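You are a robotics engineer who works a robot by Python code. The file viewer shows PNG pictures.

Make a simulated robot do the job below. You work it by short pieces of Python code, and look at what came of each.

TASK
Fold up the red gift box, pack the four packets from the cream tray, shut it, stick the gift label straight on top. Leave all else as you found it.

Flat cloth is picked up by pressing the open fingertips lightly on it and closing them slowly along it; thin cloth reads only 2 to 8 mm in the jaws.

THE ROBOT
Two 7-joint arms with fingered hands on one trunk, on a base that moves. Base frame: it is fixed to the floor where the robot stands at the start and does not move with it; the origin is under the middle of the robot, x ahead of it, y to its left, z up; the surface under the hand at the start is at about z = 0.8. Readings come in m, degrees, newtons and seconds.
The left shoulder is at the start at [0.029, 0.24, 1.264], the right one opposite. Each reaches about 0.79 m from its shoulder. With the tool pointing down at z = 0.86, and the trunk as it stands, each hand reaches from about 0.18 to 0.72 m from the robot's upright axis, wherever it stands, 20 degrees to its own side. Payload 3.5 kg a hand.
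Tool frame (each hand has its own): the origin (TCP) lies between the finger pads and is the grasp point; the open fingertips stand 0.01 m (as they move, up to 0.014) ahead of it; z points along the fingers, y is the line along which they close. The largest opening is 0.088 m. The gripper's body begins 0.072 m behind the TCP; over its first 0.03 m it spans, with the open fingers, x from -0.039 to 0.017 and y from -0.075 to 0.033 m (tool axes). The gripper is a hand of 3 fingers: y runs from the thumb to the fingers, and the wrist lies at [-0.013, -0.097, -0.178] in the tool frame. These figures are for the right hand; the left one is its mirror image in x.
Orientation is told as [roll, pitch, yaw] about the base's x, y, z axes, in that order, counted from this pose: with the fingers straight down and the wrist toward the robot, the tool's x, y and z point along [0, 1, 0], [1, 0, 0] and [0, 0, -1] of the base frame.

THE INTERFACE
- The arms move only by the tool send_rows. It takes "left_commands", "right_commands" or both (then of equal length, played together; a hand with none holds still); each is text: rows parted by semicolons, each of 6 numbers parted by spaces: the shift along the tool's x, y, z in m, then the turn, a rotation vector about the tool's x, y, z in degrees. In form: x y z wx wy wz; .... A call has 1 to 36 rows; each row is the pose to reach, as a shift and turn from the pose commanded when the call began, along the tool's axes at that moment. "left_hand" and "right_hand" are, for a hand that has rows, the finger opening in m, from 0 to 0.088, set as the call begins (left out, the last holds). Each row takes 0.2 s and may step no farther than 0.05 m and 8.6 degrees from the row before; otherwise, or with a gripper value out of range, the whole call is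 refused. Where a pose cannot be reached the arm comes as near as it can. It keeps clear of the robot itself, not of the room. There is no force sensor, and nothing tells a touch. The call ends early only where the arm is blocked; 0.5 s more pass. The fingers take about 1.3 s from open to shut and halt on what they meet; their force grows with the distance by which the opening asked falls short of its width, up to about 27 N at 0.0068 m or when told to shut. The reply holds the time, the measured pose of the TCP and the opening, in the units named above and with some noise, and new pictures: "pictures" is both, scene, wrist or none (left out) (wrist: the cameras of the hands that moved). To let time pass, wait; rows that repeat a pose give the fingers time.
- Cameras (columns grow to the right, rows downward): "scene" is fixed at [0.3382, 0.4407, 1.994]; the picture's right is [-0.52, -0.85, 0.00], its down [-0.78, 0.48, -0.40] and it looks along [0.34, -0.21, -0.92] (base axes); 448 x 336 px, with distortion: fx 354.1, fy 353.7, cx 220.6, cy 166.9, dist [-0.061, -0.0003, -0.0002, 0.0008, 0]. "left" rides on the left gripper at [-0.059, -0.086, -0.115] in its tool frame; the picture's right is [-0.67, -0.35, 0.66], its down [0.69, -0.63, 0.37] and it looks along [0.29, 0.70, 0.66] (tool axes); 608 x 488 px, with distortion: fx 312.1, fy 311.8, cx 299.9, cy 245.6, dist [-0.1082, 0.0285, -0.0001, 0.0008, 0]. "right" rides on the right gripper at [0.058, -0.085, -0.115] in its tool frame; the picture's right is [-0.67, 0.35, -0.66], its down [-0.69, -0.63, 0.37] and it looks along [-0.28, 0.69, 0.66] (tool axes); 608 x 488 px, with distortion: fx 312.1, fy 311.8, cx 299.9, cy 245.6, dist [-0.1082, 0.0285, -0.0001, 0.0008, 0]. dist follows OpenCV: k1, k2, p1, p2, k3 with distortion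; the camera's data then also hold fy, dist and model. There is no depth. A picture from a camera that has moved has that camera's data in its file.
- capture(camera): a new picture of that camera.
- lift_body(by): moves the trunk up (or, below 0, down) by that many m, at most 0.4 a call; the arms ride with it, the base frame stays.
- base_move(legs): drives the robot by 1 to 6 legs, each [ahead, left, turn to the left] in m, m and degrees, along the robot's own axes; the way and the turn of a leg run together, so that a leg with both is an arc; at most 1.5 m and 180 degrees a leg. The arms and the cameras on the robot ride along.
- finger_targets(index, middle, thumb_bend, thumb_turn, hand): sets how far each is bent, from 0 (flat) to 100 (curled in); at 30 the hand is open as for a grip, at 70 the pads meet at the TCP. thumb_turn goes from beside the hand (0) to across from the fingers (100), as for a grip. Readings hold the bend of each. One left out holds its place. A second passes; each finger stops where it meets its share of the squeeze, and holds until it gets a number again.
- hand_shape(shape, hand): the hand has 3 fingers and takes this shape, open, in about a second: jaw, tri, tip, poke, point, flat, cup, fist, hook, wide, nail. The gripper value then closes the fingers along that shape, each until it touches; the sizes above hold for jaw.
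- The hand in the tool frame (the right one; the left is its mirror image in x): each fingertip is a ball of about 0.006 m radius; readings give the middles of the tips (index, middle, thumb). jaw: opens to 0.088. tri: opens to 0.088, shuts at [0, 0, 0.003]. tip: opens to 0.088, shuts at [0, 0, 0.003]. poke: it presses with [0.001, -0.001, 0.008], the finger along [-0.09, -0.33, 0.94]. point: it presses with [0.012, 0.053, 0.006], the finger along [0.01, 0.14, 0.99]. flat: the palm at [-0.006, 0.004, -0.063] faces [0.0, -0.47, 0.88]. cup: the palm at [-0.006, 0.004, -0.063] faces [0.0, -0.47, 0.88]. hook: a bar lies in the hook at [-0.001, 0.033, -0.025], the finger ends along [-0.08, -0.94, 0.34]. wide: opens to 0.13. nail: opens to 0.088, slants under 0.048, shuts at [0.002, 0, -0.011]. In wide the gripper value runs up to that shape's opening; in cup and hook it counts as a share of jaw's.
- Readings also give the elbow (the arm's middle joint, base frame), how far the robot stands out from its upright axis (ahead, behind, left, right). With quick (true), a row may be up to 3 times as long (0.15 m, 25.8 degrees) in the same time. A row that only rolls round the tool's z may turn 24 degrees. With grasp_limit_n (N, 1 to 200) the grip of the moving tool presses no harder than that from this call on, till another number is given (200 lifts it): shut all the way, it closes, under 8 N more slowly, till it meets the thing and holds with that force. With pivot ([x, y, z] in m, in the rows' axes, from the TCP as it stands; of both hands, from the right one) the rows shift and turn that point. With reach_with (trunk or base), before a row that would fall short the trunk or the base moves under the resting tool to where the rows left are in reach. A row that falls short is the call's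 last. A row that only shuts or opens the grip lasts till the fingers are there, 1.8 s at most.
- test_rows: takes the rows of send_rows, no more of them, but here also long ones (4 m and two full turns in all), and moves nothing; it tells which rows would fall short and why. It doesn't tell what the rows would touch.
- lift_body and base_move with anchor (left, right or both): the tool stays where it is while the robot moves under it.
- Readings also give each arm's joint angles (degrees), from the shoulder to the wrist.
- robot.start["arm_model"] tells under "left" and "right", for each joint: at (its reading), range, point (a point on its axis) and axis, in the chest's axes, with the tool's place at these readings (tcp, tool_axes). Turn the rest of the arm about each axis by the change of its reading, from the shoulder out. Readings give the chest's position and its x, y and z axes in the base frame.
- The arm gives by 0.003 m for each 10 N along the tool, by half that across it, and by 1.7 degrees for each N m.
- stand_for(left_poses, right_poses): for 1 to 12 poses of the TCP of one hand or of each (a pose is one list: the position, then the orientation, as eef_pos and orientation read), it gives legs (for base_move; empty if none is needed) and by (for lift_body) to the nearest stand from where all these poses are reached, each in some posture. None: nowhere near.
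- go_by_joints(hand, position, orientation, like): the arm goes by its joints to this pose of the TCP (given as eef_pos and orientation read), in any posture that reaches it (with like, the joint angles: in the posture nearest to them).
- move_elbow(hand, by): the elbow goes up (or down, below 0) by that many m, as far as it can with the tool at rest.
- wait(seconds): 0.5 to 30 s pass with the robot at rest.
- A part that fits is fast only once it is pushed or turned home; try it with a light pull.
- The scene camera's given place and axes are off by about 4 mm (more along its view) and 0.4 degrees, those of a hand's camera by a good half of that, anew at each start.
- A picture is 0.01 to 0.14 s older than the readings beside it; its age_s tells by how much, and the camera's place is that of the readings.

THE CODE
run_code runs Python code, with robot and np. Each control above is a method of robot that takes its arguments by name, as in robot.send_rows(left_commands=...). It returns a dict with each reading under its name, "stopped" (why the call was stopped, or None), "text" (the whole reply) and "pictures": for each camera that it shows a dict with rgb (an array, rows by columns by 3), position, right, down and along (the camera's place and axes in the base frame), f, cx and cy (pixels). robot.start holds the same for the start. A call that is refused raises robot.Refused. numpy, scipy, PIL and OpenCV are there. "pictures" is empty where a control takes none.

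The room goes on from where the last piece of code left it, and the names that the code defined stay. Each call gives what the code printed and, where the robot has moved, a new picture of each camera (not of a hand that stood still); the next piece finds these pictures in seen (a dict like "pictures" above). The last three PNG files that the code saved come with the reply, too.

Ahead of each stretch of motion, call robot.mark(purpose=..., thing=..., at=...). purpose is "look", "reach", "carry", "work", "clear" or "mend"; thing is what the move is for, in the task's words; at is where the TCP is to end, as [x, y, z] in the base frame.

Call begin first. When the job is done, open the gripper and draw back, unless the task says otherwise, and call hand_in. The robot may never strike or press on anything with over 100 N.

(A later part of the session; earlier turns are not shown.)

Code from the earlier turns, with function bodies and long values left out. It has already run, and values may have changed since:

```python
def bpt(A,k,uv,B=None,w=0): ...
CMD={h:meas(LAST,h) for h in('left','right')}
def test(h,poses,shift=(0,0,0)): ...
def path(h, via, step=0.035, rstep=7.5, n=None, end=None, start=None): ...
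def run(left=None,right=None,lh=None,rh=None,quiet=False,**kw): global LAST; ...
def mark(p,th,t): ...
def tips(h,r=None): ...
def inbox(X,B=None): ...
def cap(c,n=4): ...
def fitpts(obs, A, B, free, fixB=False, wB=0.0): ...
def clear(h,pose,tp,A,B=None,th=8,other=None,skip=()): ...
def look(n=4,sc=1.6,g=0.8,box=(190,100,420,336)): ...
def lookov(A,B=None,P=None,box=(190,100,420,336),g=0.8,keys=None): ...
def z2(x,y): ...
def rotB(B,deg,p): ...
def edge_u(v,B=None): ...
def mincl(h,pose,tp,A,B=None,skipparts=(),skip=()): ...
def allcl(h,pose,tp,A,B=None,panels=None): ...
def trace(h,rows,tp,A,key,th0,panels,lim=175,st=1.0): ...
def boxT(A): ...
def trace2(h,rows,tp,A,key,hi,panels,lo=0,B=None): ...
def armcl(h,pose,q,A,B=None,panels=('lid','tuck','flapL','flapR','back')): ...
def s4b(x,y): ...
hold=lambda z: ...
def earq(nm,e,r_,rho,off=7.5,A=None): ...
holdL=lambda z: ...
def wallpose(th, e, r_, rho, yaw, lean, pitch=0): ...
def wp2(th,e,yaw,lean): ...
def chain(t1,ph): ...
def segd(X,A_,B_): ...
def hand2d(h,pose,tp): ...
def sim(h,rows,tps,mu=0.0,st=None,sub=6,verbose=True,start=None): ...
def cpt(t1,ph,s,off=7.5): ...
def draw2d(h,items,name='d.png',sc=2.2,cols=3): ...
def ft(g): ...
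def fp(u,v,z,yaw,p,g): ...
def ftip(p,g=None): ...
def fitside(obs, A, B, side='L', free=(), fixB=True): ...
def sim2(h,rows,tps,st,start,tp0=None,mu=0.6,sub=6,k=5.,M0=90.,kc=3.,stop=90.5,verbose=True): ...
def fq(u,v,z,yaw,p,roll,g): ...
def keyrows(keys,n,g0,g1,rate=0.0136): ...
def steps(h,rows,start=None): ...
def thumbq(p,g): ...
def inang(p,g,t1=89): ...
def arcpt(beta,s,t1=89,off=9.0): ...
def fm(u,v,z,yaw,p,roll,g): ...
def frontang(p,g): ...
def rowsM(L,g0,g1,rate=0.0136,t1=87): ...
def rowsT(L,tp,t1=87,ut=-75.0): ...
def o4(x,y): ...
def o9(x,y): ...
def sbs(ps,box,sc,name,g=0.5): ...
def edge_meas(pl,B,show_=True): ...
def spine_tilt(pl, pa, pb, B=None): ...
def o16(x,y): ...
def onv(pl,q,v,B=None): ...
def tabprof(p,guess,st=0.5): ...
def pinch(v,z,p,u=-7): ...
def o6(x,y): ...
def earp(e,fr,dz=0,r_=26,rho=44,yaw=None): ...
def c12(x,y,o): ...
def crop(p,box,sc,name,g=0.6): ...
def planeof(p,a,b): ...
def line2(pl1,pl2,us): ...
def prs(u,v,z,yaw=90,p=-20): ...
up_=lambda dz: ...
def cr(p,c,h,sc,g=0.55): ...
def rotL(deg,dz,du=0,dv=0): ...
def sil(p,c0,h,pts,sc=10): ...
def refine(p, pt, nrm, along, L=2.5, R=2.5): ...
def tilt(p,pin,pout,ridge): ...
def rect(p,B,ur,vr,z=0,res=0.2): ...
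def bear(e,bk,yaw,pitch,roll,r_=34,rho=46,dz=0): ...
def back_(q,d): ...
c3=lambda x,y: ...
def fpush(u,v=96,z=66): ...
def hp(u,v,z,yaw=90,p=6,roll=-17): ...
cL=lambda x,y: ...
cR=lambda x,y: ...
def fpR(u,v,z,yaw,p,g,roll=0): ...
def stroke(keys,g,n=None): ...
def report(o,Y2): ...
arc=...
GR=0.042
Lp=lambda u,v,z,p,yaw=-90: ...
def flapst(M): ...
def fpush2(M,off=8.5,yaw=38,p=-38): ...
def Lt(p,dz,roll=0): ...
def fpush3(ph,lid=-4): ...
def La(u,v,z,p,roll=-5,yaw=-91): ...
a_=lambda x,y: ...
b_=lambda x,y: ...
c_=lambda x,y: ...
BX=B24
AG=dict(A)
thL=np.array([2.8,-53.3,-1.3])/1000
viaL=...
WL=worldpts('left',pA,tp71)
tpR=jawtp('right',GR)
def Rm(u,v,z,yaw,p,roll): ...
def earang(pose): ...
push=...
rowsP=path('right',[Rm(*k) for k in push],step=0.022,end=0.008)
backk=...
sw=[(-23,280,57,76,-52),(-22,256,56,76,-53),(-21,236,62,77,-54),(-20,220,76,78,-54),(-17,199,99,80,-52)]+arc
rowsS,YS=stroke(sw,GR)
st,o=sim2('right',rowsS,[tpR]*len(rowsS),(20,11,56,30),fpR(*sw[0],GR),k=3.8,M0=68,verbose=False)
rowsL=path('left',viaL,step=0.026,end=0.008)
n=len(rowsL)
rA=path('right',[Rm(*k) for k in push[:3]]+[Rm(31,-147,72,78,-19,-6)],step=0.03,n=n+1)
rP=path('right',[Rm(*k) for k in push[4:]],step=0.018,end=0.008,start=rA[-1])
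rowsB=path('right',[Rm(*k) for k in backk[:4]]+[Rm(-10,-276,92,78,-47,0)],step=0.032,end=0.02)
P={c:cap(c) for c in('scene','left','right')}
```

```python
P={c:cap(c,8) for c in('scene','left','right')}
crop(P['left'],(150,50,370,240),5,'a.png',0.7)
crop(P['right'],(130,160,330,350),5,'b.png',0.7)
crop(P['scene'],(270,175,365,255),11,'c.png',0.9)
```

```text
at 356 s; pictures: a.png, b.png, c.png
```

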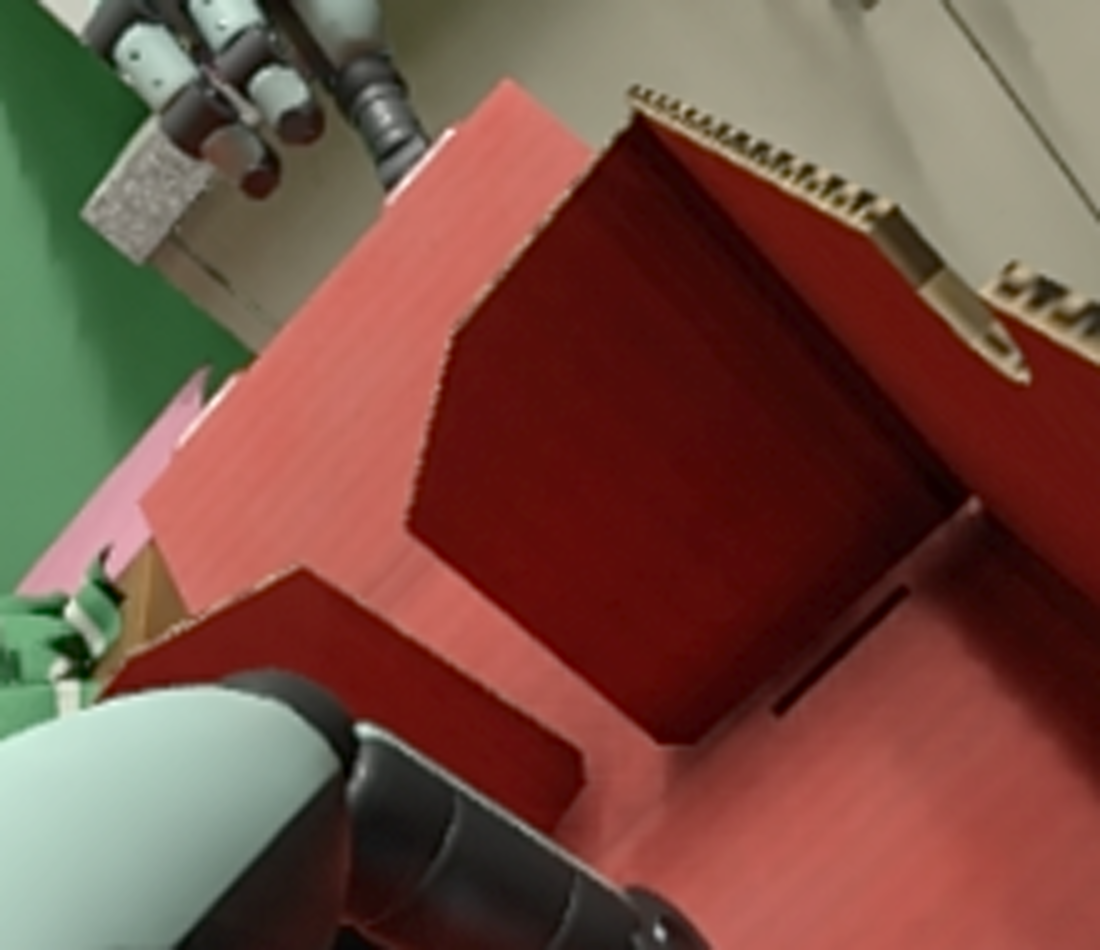

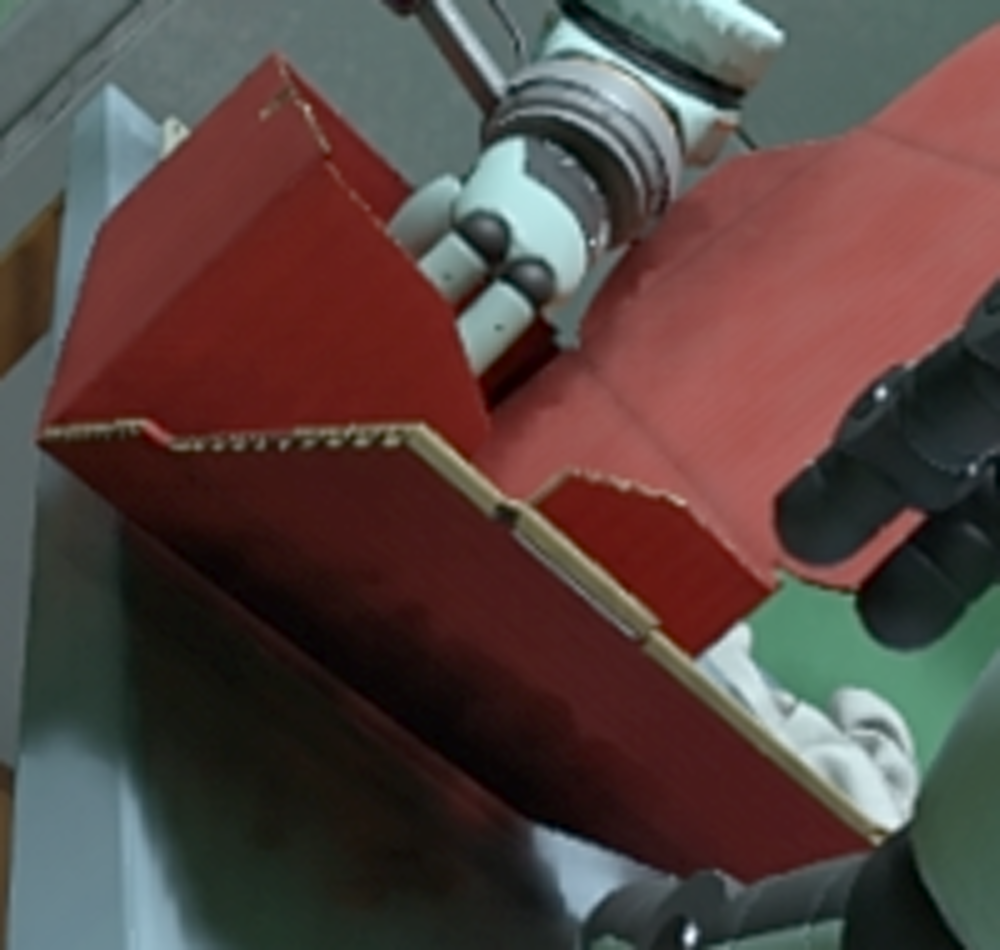

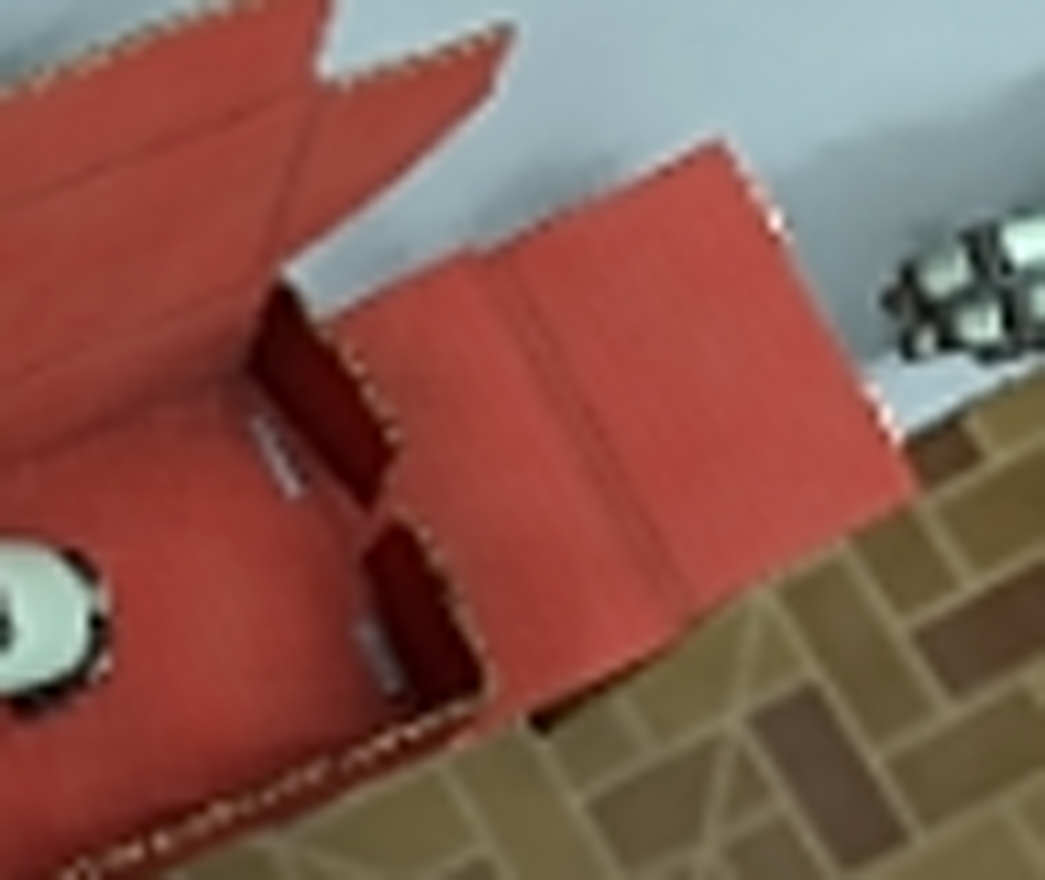

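```python
mk=lambda x0,y0,s:(lambda x,y:(x0+(x+.5)/s-.5,y0+(y+.5)/s-.5))
a_,b_,c_=mk(150,50,5),mk(130,160,5),mk(270,175,11)
L_,R_,S_=P['left'],P['right'],P['scene']
obs=[(L_,a_(778,713),'base',(-21.5,-107),1.25),(L_,a_(906,590),'base',(-49,-107),1.25),
(L_,a_(634,97),'front',(-146,-110.5)),(L_,a_(452,333),'efR',(-141,-146)),(L_,a_(406,525),'efR',(-127,-173)),(L_,a_(660,743),'efR',(-75,-173)),(L_,a_(510,77),'inR',(-60.5,-275)),(L_,a_(138,497),'inR',(60.5,-275)),
(L_,a_(298,565),'ebR',(127,-173)),(L_,a_(583,755),'ebR',(75,-173)),
(R_,b_(420,430),'inR',(-60.5,-275)),(R_,b_(40,436),'outR',(-68,-192)),(R_,b_(326,150),'front',(-146,-110.5)),
(R_,b_(572,473),'ebR',(127,-173)),(R_,b_(680,502),'ebR',(141,-146)),(R_,b_(775,585),'ebR',(143.5,-110.5)),(R_,b_(487,420),'efR',(-127,-173)),(R_,b_(452,308),'efR',(-141,-146)),
(S_,c_(722,138),'inR',(60.5,-275)),(S_,c_(922,488),'inR',(-60.5,-275)),(S_,c_(516,25),'flapR',(245,-171)),(S_,c_(318,85),'lid',(274,-102)),(S_,c_(488,700),'front',(-146,-110.5)),
(S_,c_(398,440),'ebR',(127,-173)),(S_,c_(372,512),'ebR',(75,-173)),(S_,c_(400,512),'efR',(-127,-173)),(S_,c_(283,272),'ebR',(143.5,-110.5))]
A,B25=fitpts(obs,dict(AG,ebR=80),BX,['front','back','efR','ebR','outR','inR','lid','flapR'])
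print(inbox(bpt(A,'ebR',(70.5,-169),B25),B25),inbox(bpt(A,'ebR',(75,-173),B25),B25),inbox(bpt(A,'efR',(-70.5,-169),B25),B25))
```

```text
c [0.477  0.1544] yaw -9.35 {'front': 91.3, 'back': 84.5, 'efR': 85.6, 'ebR': 79.1, 'outR': 18.7, 'inR': 5.8, 'lid': -0.4, 'flapR': -4.7} res [2.  1.6 2.9 1.2 1.4 0.3 1.7 1.1 1.2 3.  4.6 6.8 2.  3.1 1.2 2.7 4.6 5.3 1.7 2.3 1.5 0.8 4.  3.  0.7 0.1 1.6]
[[  10.6 -121.6    7.3]] [[   7.1 -122.4   12.1]] [[  -9.1 -115.     0.4]]
at 356 s; pictures: none, as the robot has not moved
```

```python
BX=B25;AG=dict(A)
print(inbox(CMD['right'][0]+CMD['right'][1]@np.array([-0.002,0.027,0.003])))
r0=path('right',[fpR(-20,279,68,76,-51,GR),fpR(-22,272,56,76,-52,GR)],step=0.016)
sw=[(-22,272,56,76,-52),(-22,254,55,76,-53),(-21,236,62,77,-54),(-20,220,76,78,-54),(-17,199,99,80,-52),(-12,172,114,84,-50)]
rowsS,YS=stroke(sw,GR)
for p in r0: print(clear('right',p,tpR,AG,BX,th=7))
mark('work','right side wall of the red gift box',rowsS[-1][0])
r=run(right=r0+rowsS)
P=lookov(dict(AG,ebR=85,efR=89,outR=55,spR=14,inR=14),BX)
```

```text
[ -16.2 -274.3   92. ]
[]
[]
[]
{"right joints allow a turn about the tool's z of": [100.0, -200.0]}
right pos [ 0.4299 -0.032   0.8974] box [ -16.2 -191.5   95.4] rpy [-0.5, -50.1, 74.9] err mm [-0.2 -0.2  0.2] deg [ 0.  -0.3 -0.1] gap 0.0416 bend [51.0, 51.0, 51.0, 100.0]
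   tips [[5.0, 27.5, 1.9], [-8.9, 26.7, 4.4], [-0.1, -28.3, 2.1]] q [34.3, 51.2, -74.6, 93.6, 6.6, 37.2, 20.0]
at 359 s; pictures: scene, right, s.png, l.png, r.png
```

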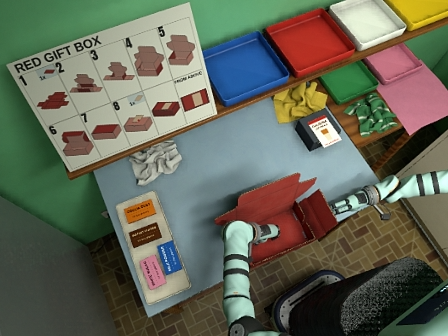

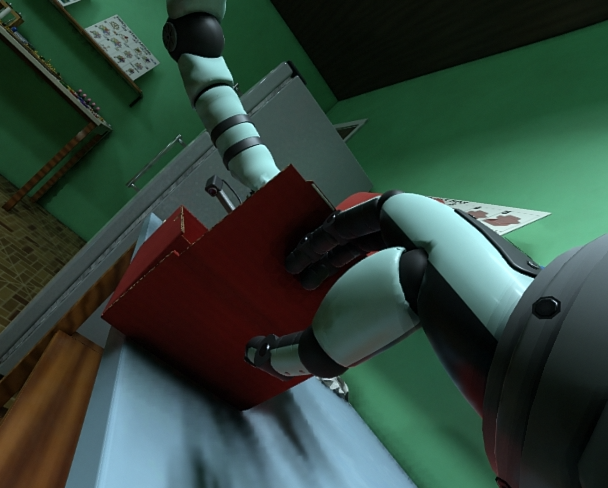

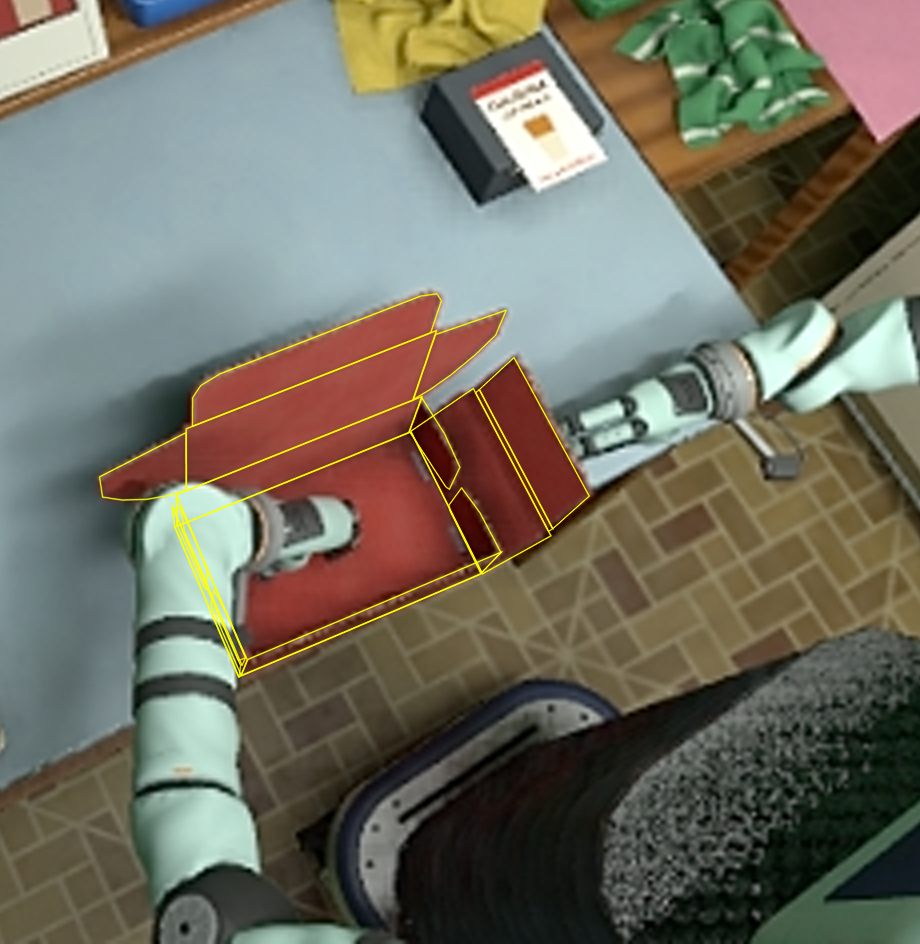

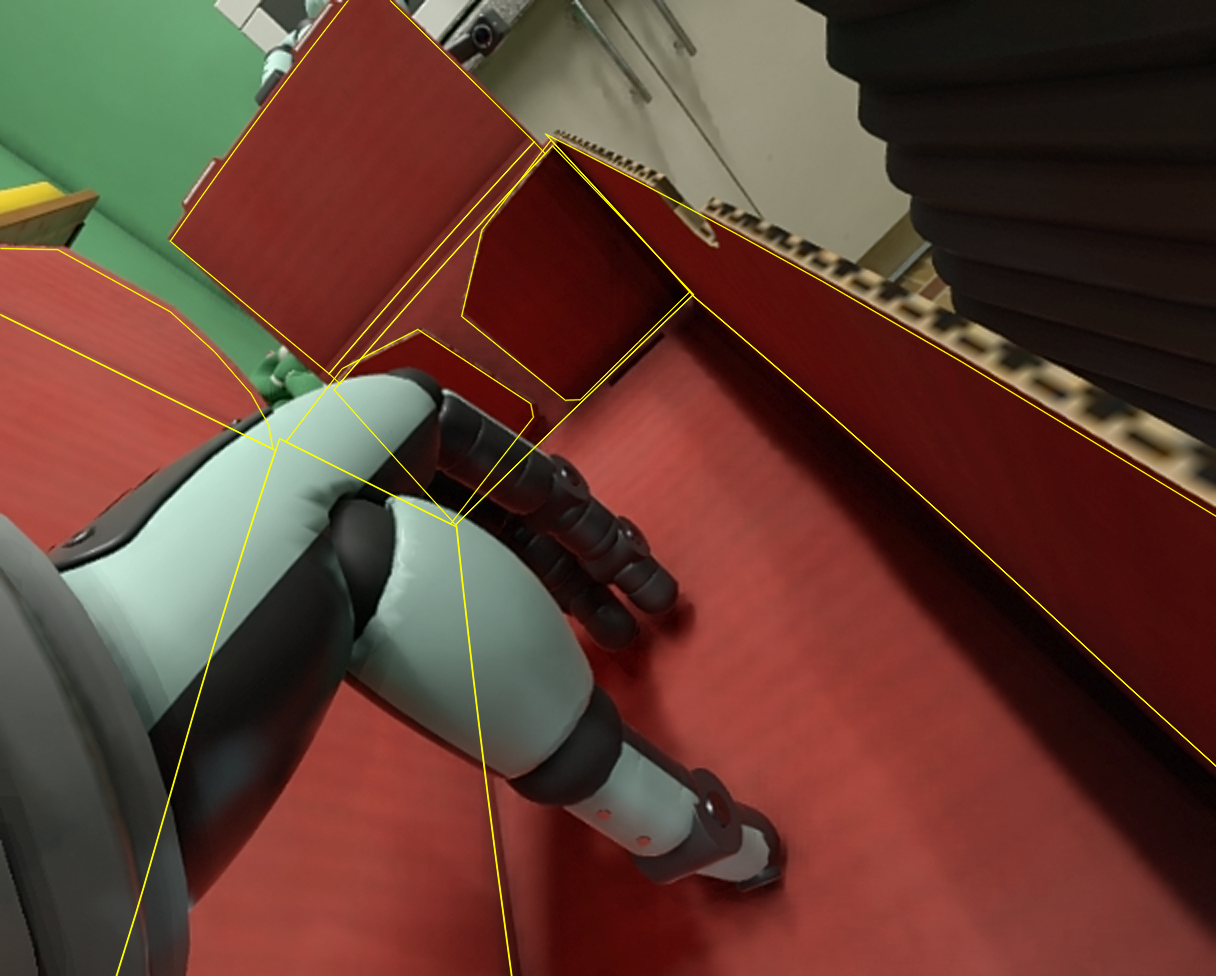

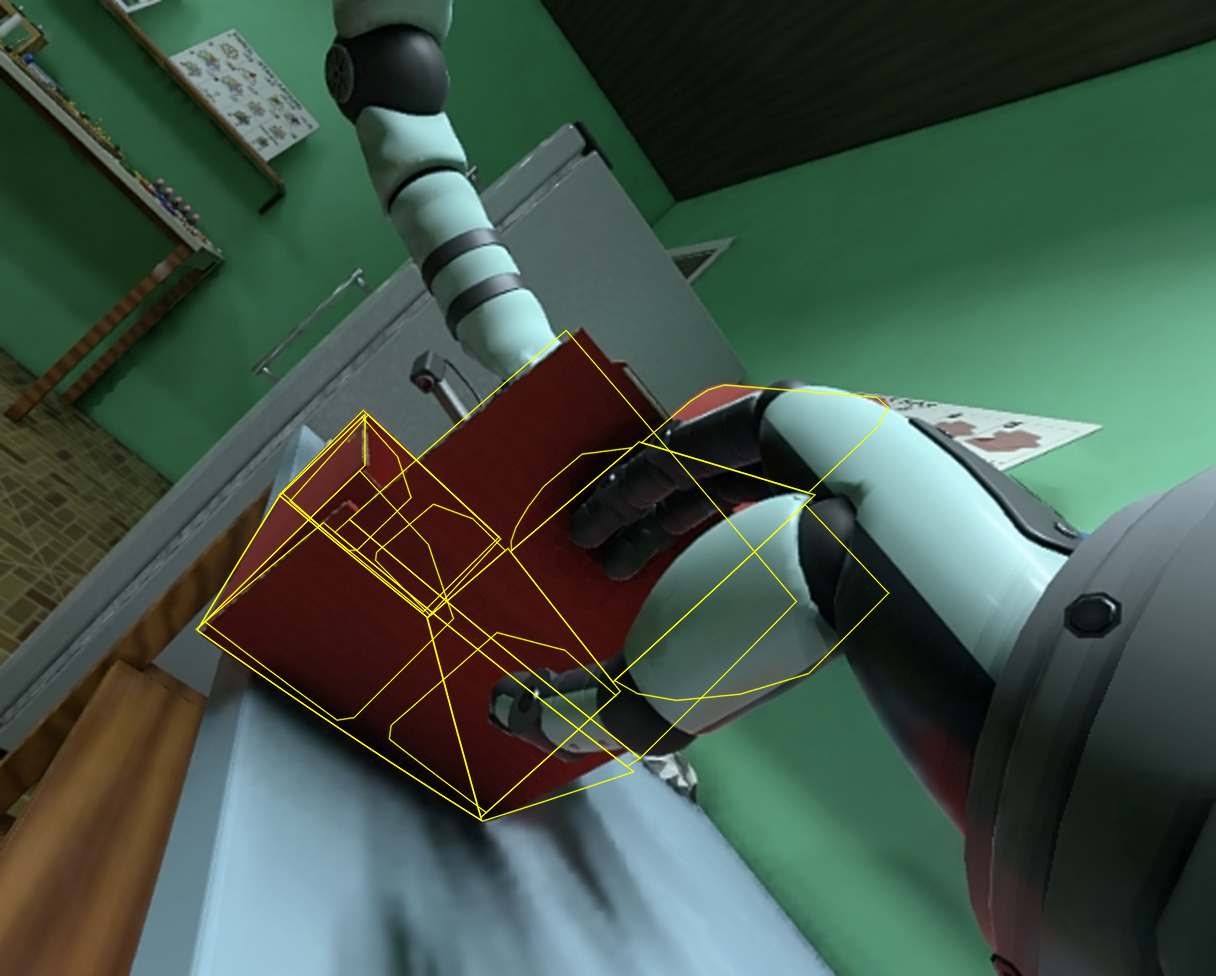

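```python
rowsA,YA=stroke(arc,GR)
print(YA.round())
mark('work','right inner wall of the red gift box',rowsA[4][0])
r=run(right=rowsA[:5])
P=lookov(dict(AG,front=90,ebR=88,efR=89,outR=77,spR=30,inR=30),BX)
```

```text
[[ -9. 159. 122.  87. -49.]
 [ -6. 145. 127.  89. -48.]
 [ -4. 130. 128.  90. -46.]
 [ -2. 115. 128.  90. -44.]
 [ -1. 102. 121.  90. -42.]
 [  1.  91. 110.  90. -39.]
 [  2.  83.  98.  90. -34.]
 [  4.  76.  87.  90. -28.]
 [  4.  73.  77.  90. -22.]
 [  4.  71.  66.  90. -16.]
 [  4.  71.  57.  90. -11.]
 [  4.  71.  47.  90.  -5.]
 [  4.  73.  36.  90.   1.]
 [  4.  77.  29.  90.   6.]
 [  4.  87.  25.  90.  12.]]
{"right joints allow a turn about the tool's z of": [110.0, -230.0]}
right pos [0.4526 0.0326 0.9069] box [  -4.3 -124.1  104.9] rpy [-0.2, -42.2, 80.8] err mm [-1.8 -0.2 -0.2] deg [ 0.2 -0.2  0. ] gap 0.0422 bend [52.0, 51.0, 51.0, 100.0]
   tips [[5.1, 26.4, 3.8], [-8.2, 26.5, 3.6], [-0.1, -28.3, 2.1]] q [49.5, 44.1, -83.5, 91.2, 6.7, 26.2, 33.4]
at 360 s; pictures: scene, right, s.png, l.png, r.png
```

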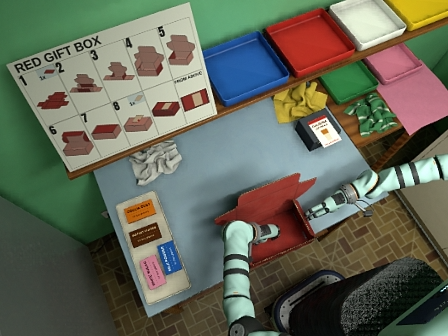

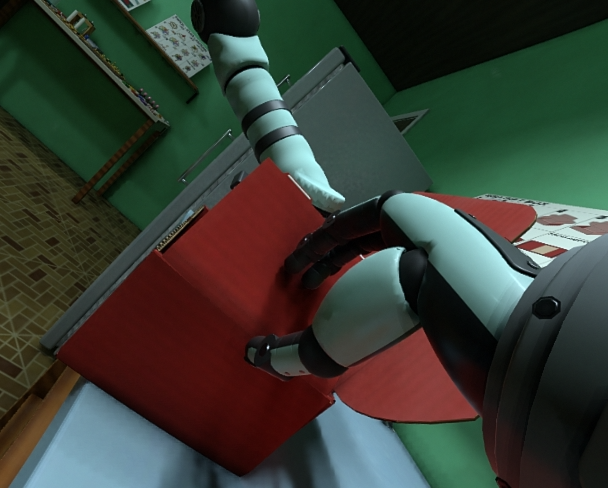

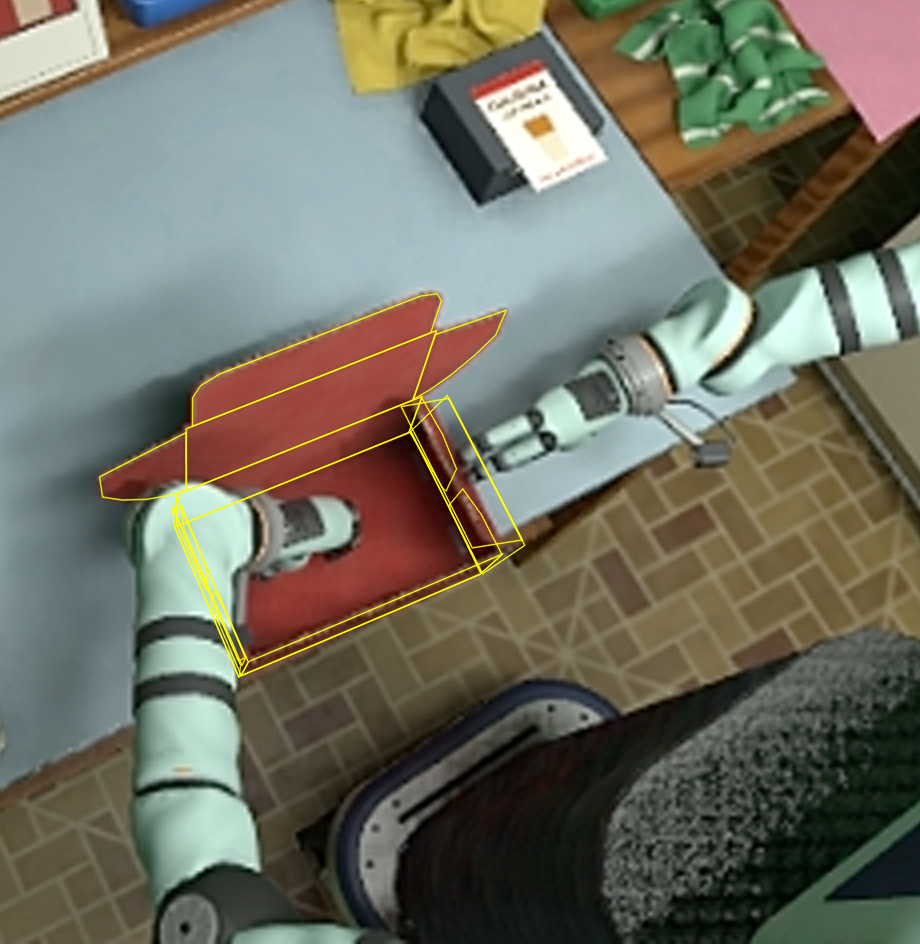

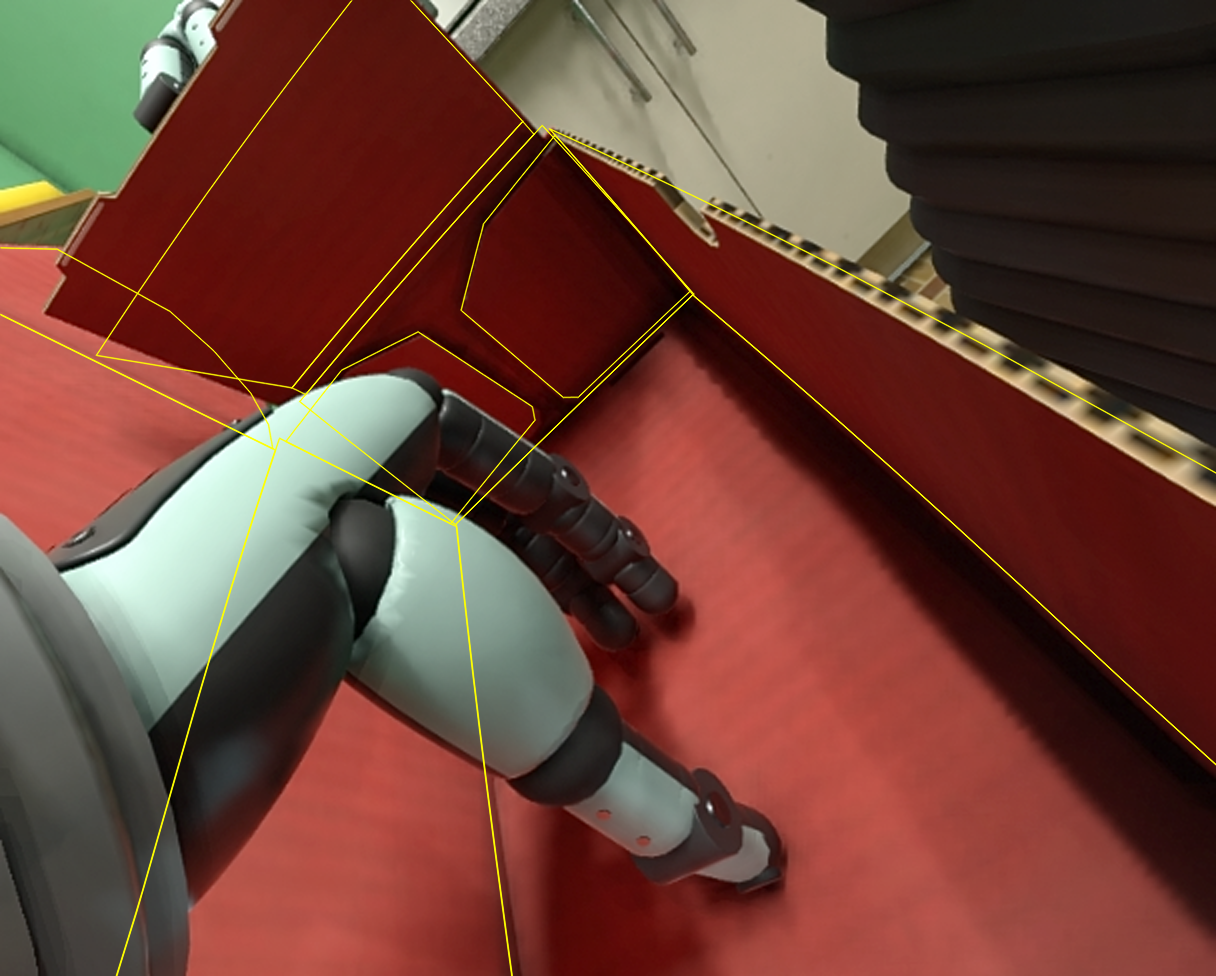

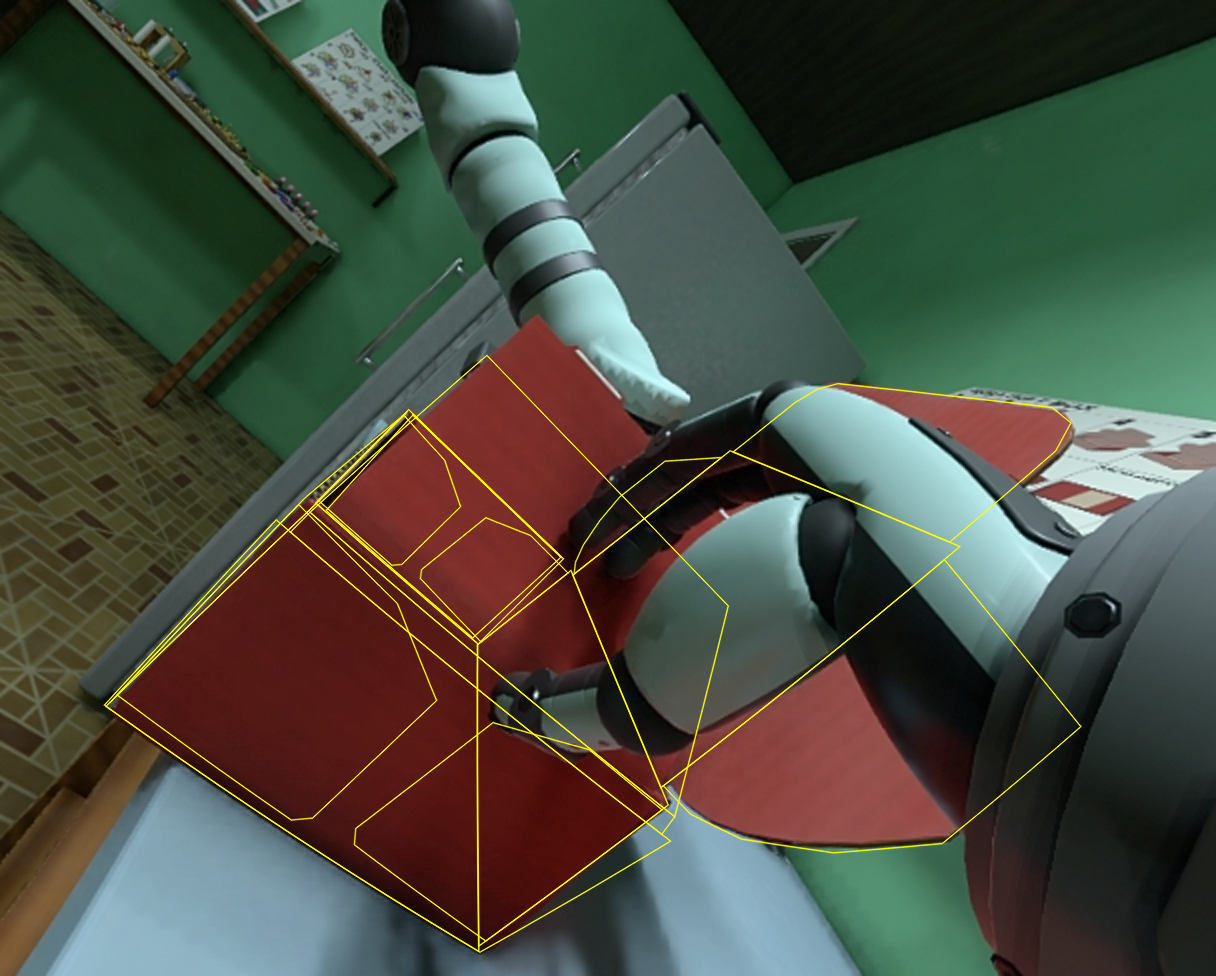

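```python
crop(P['right'],(120,160,270,290),7,'a.png',0.7)
crop(P['left'],(215,20,345,120),8,'b.png',0.7)
print(inbox(P['right']['position']),inbox(P['left']['position']))
```

```text
[ -62.5 -269.3  134.4] [-50.7 104.7 115.6]
at 360 s; pictures: a.png, b.png
```

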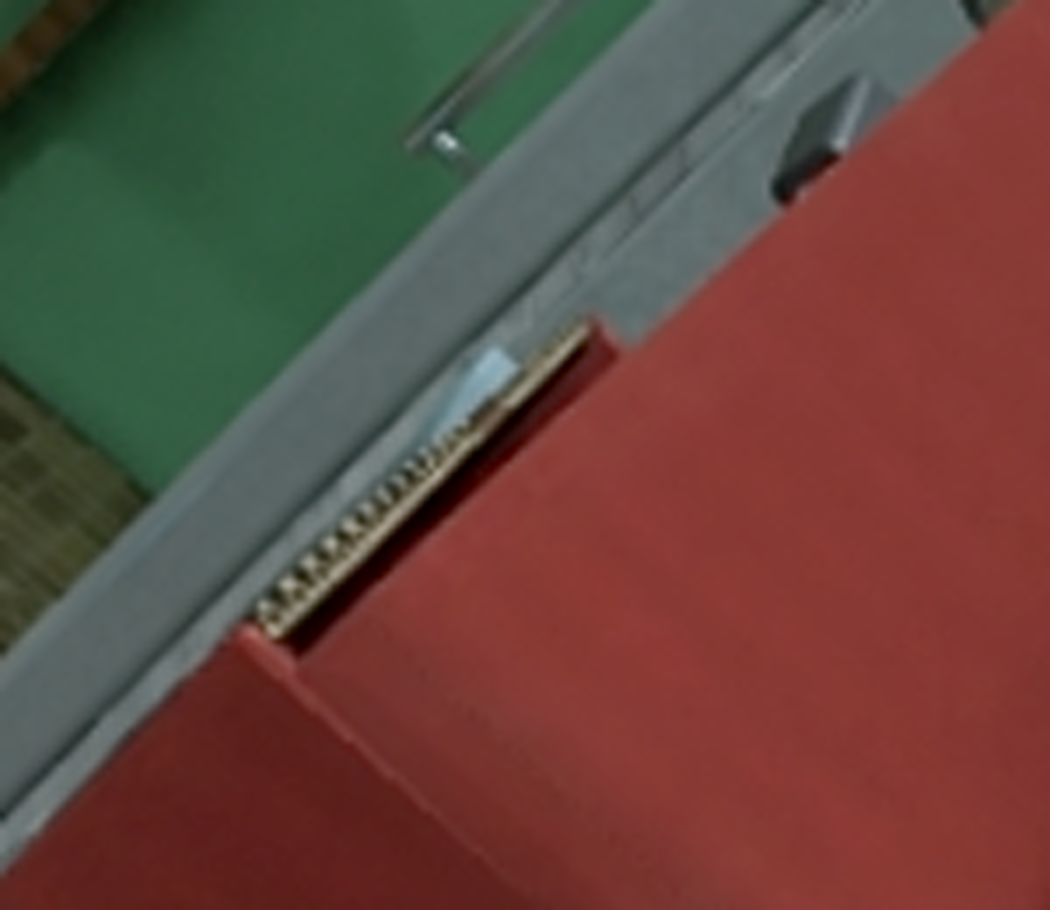

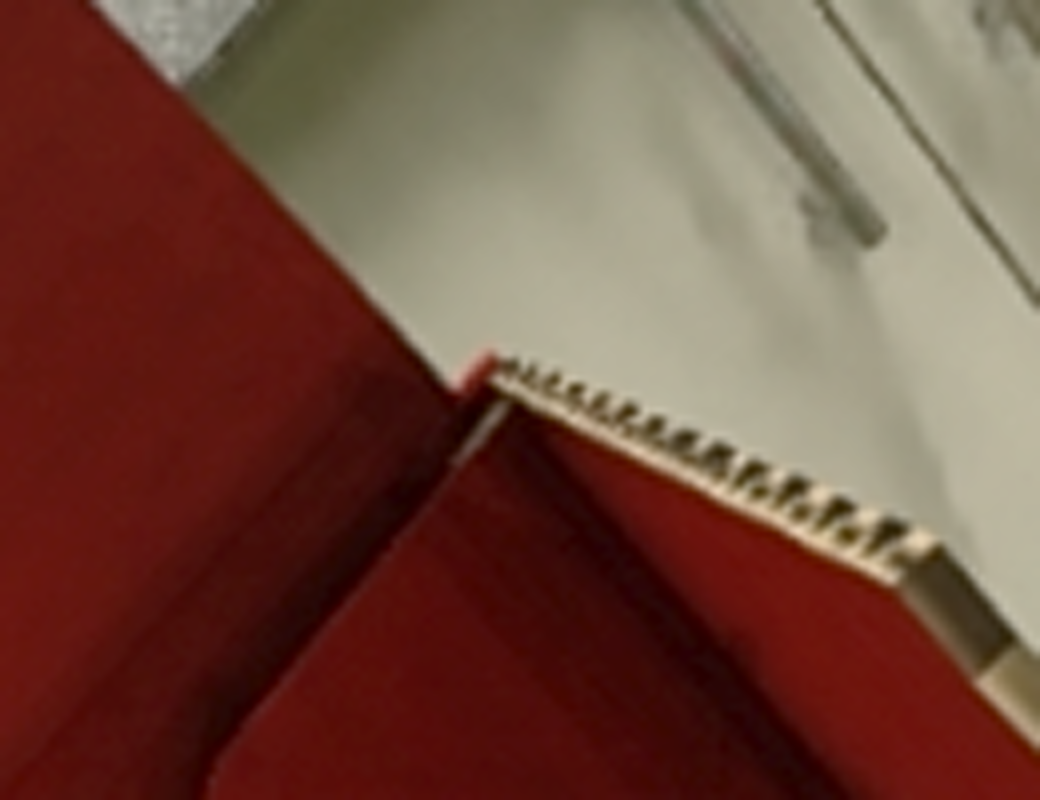

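```python
mark('work','right inner wall of the red gift box',rowsA[-1][0])
r=run(right=rowsA[5:])
print(inbox(tips('right')),inbox(tips('left')))
AG.update(front=90,ebR=89,efR=89,outR=87,spR=83,inR=83)
P=lookov(AG,BX)
```

```text
{"right joints allow a turn about the tool's z of": [120.0, -70.0]}
right pos [0.4596 0.0445 0.8365] box [   0.7 -111.2   34.5] rpy [-0.3, 11.7, 80.4] err mm [-1.1  1.8  1. ] deg [ 0.2 -0.3 -0.2] gap 0.0421 bend [51.0, 51.0, 51.0, 100.0]
   tips [[5.2, 26.4, 2.9], [-8.2, 26.5, 3.6], [-0.1, -28.3, 2.1]] q [100.4, 7.9, -140.9, 81.8, 35.1, 5.1, 74.3]
[[  -4.4  -86.    26.3]
 [   9.   -86.    25.6]
 [   0.6 -139.4   38.2]] [[-7.1  3.4 13.4]
 [ 6.7  3.2 12.3]
 [ 0.6 59.2  6.7]]
at 363 s; pictures: scene, right, s.png, l.png, r.png
```

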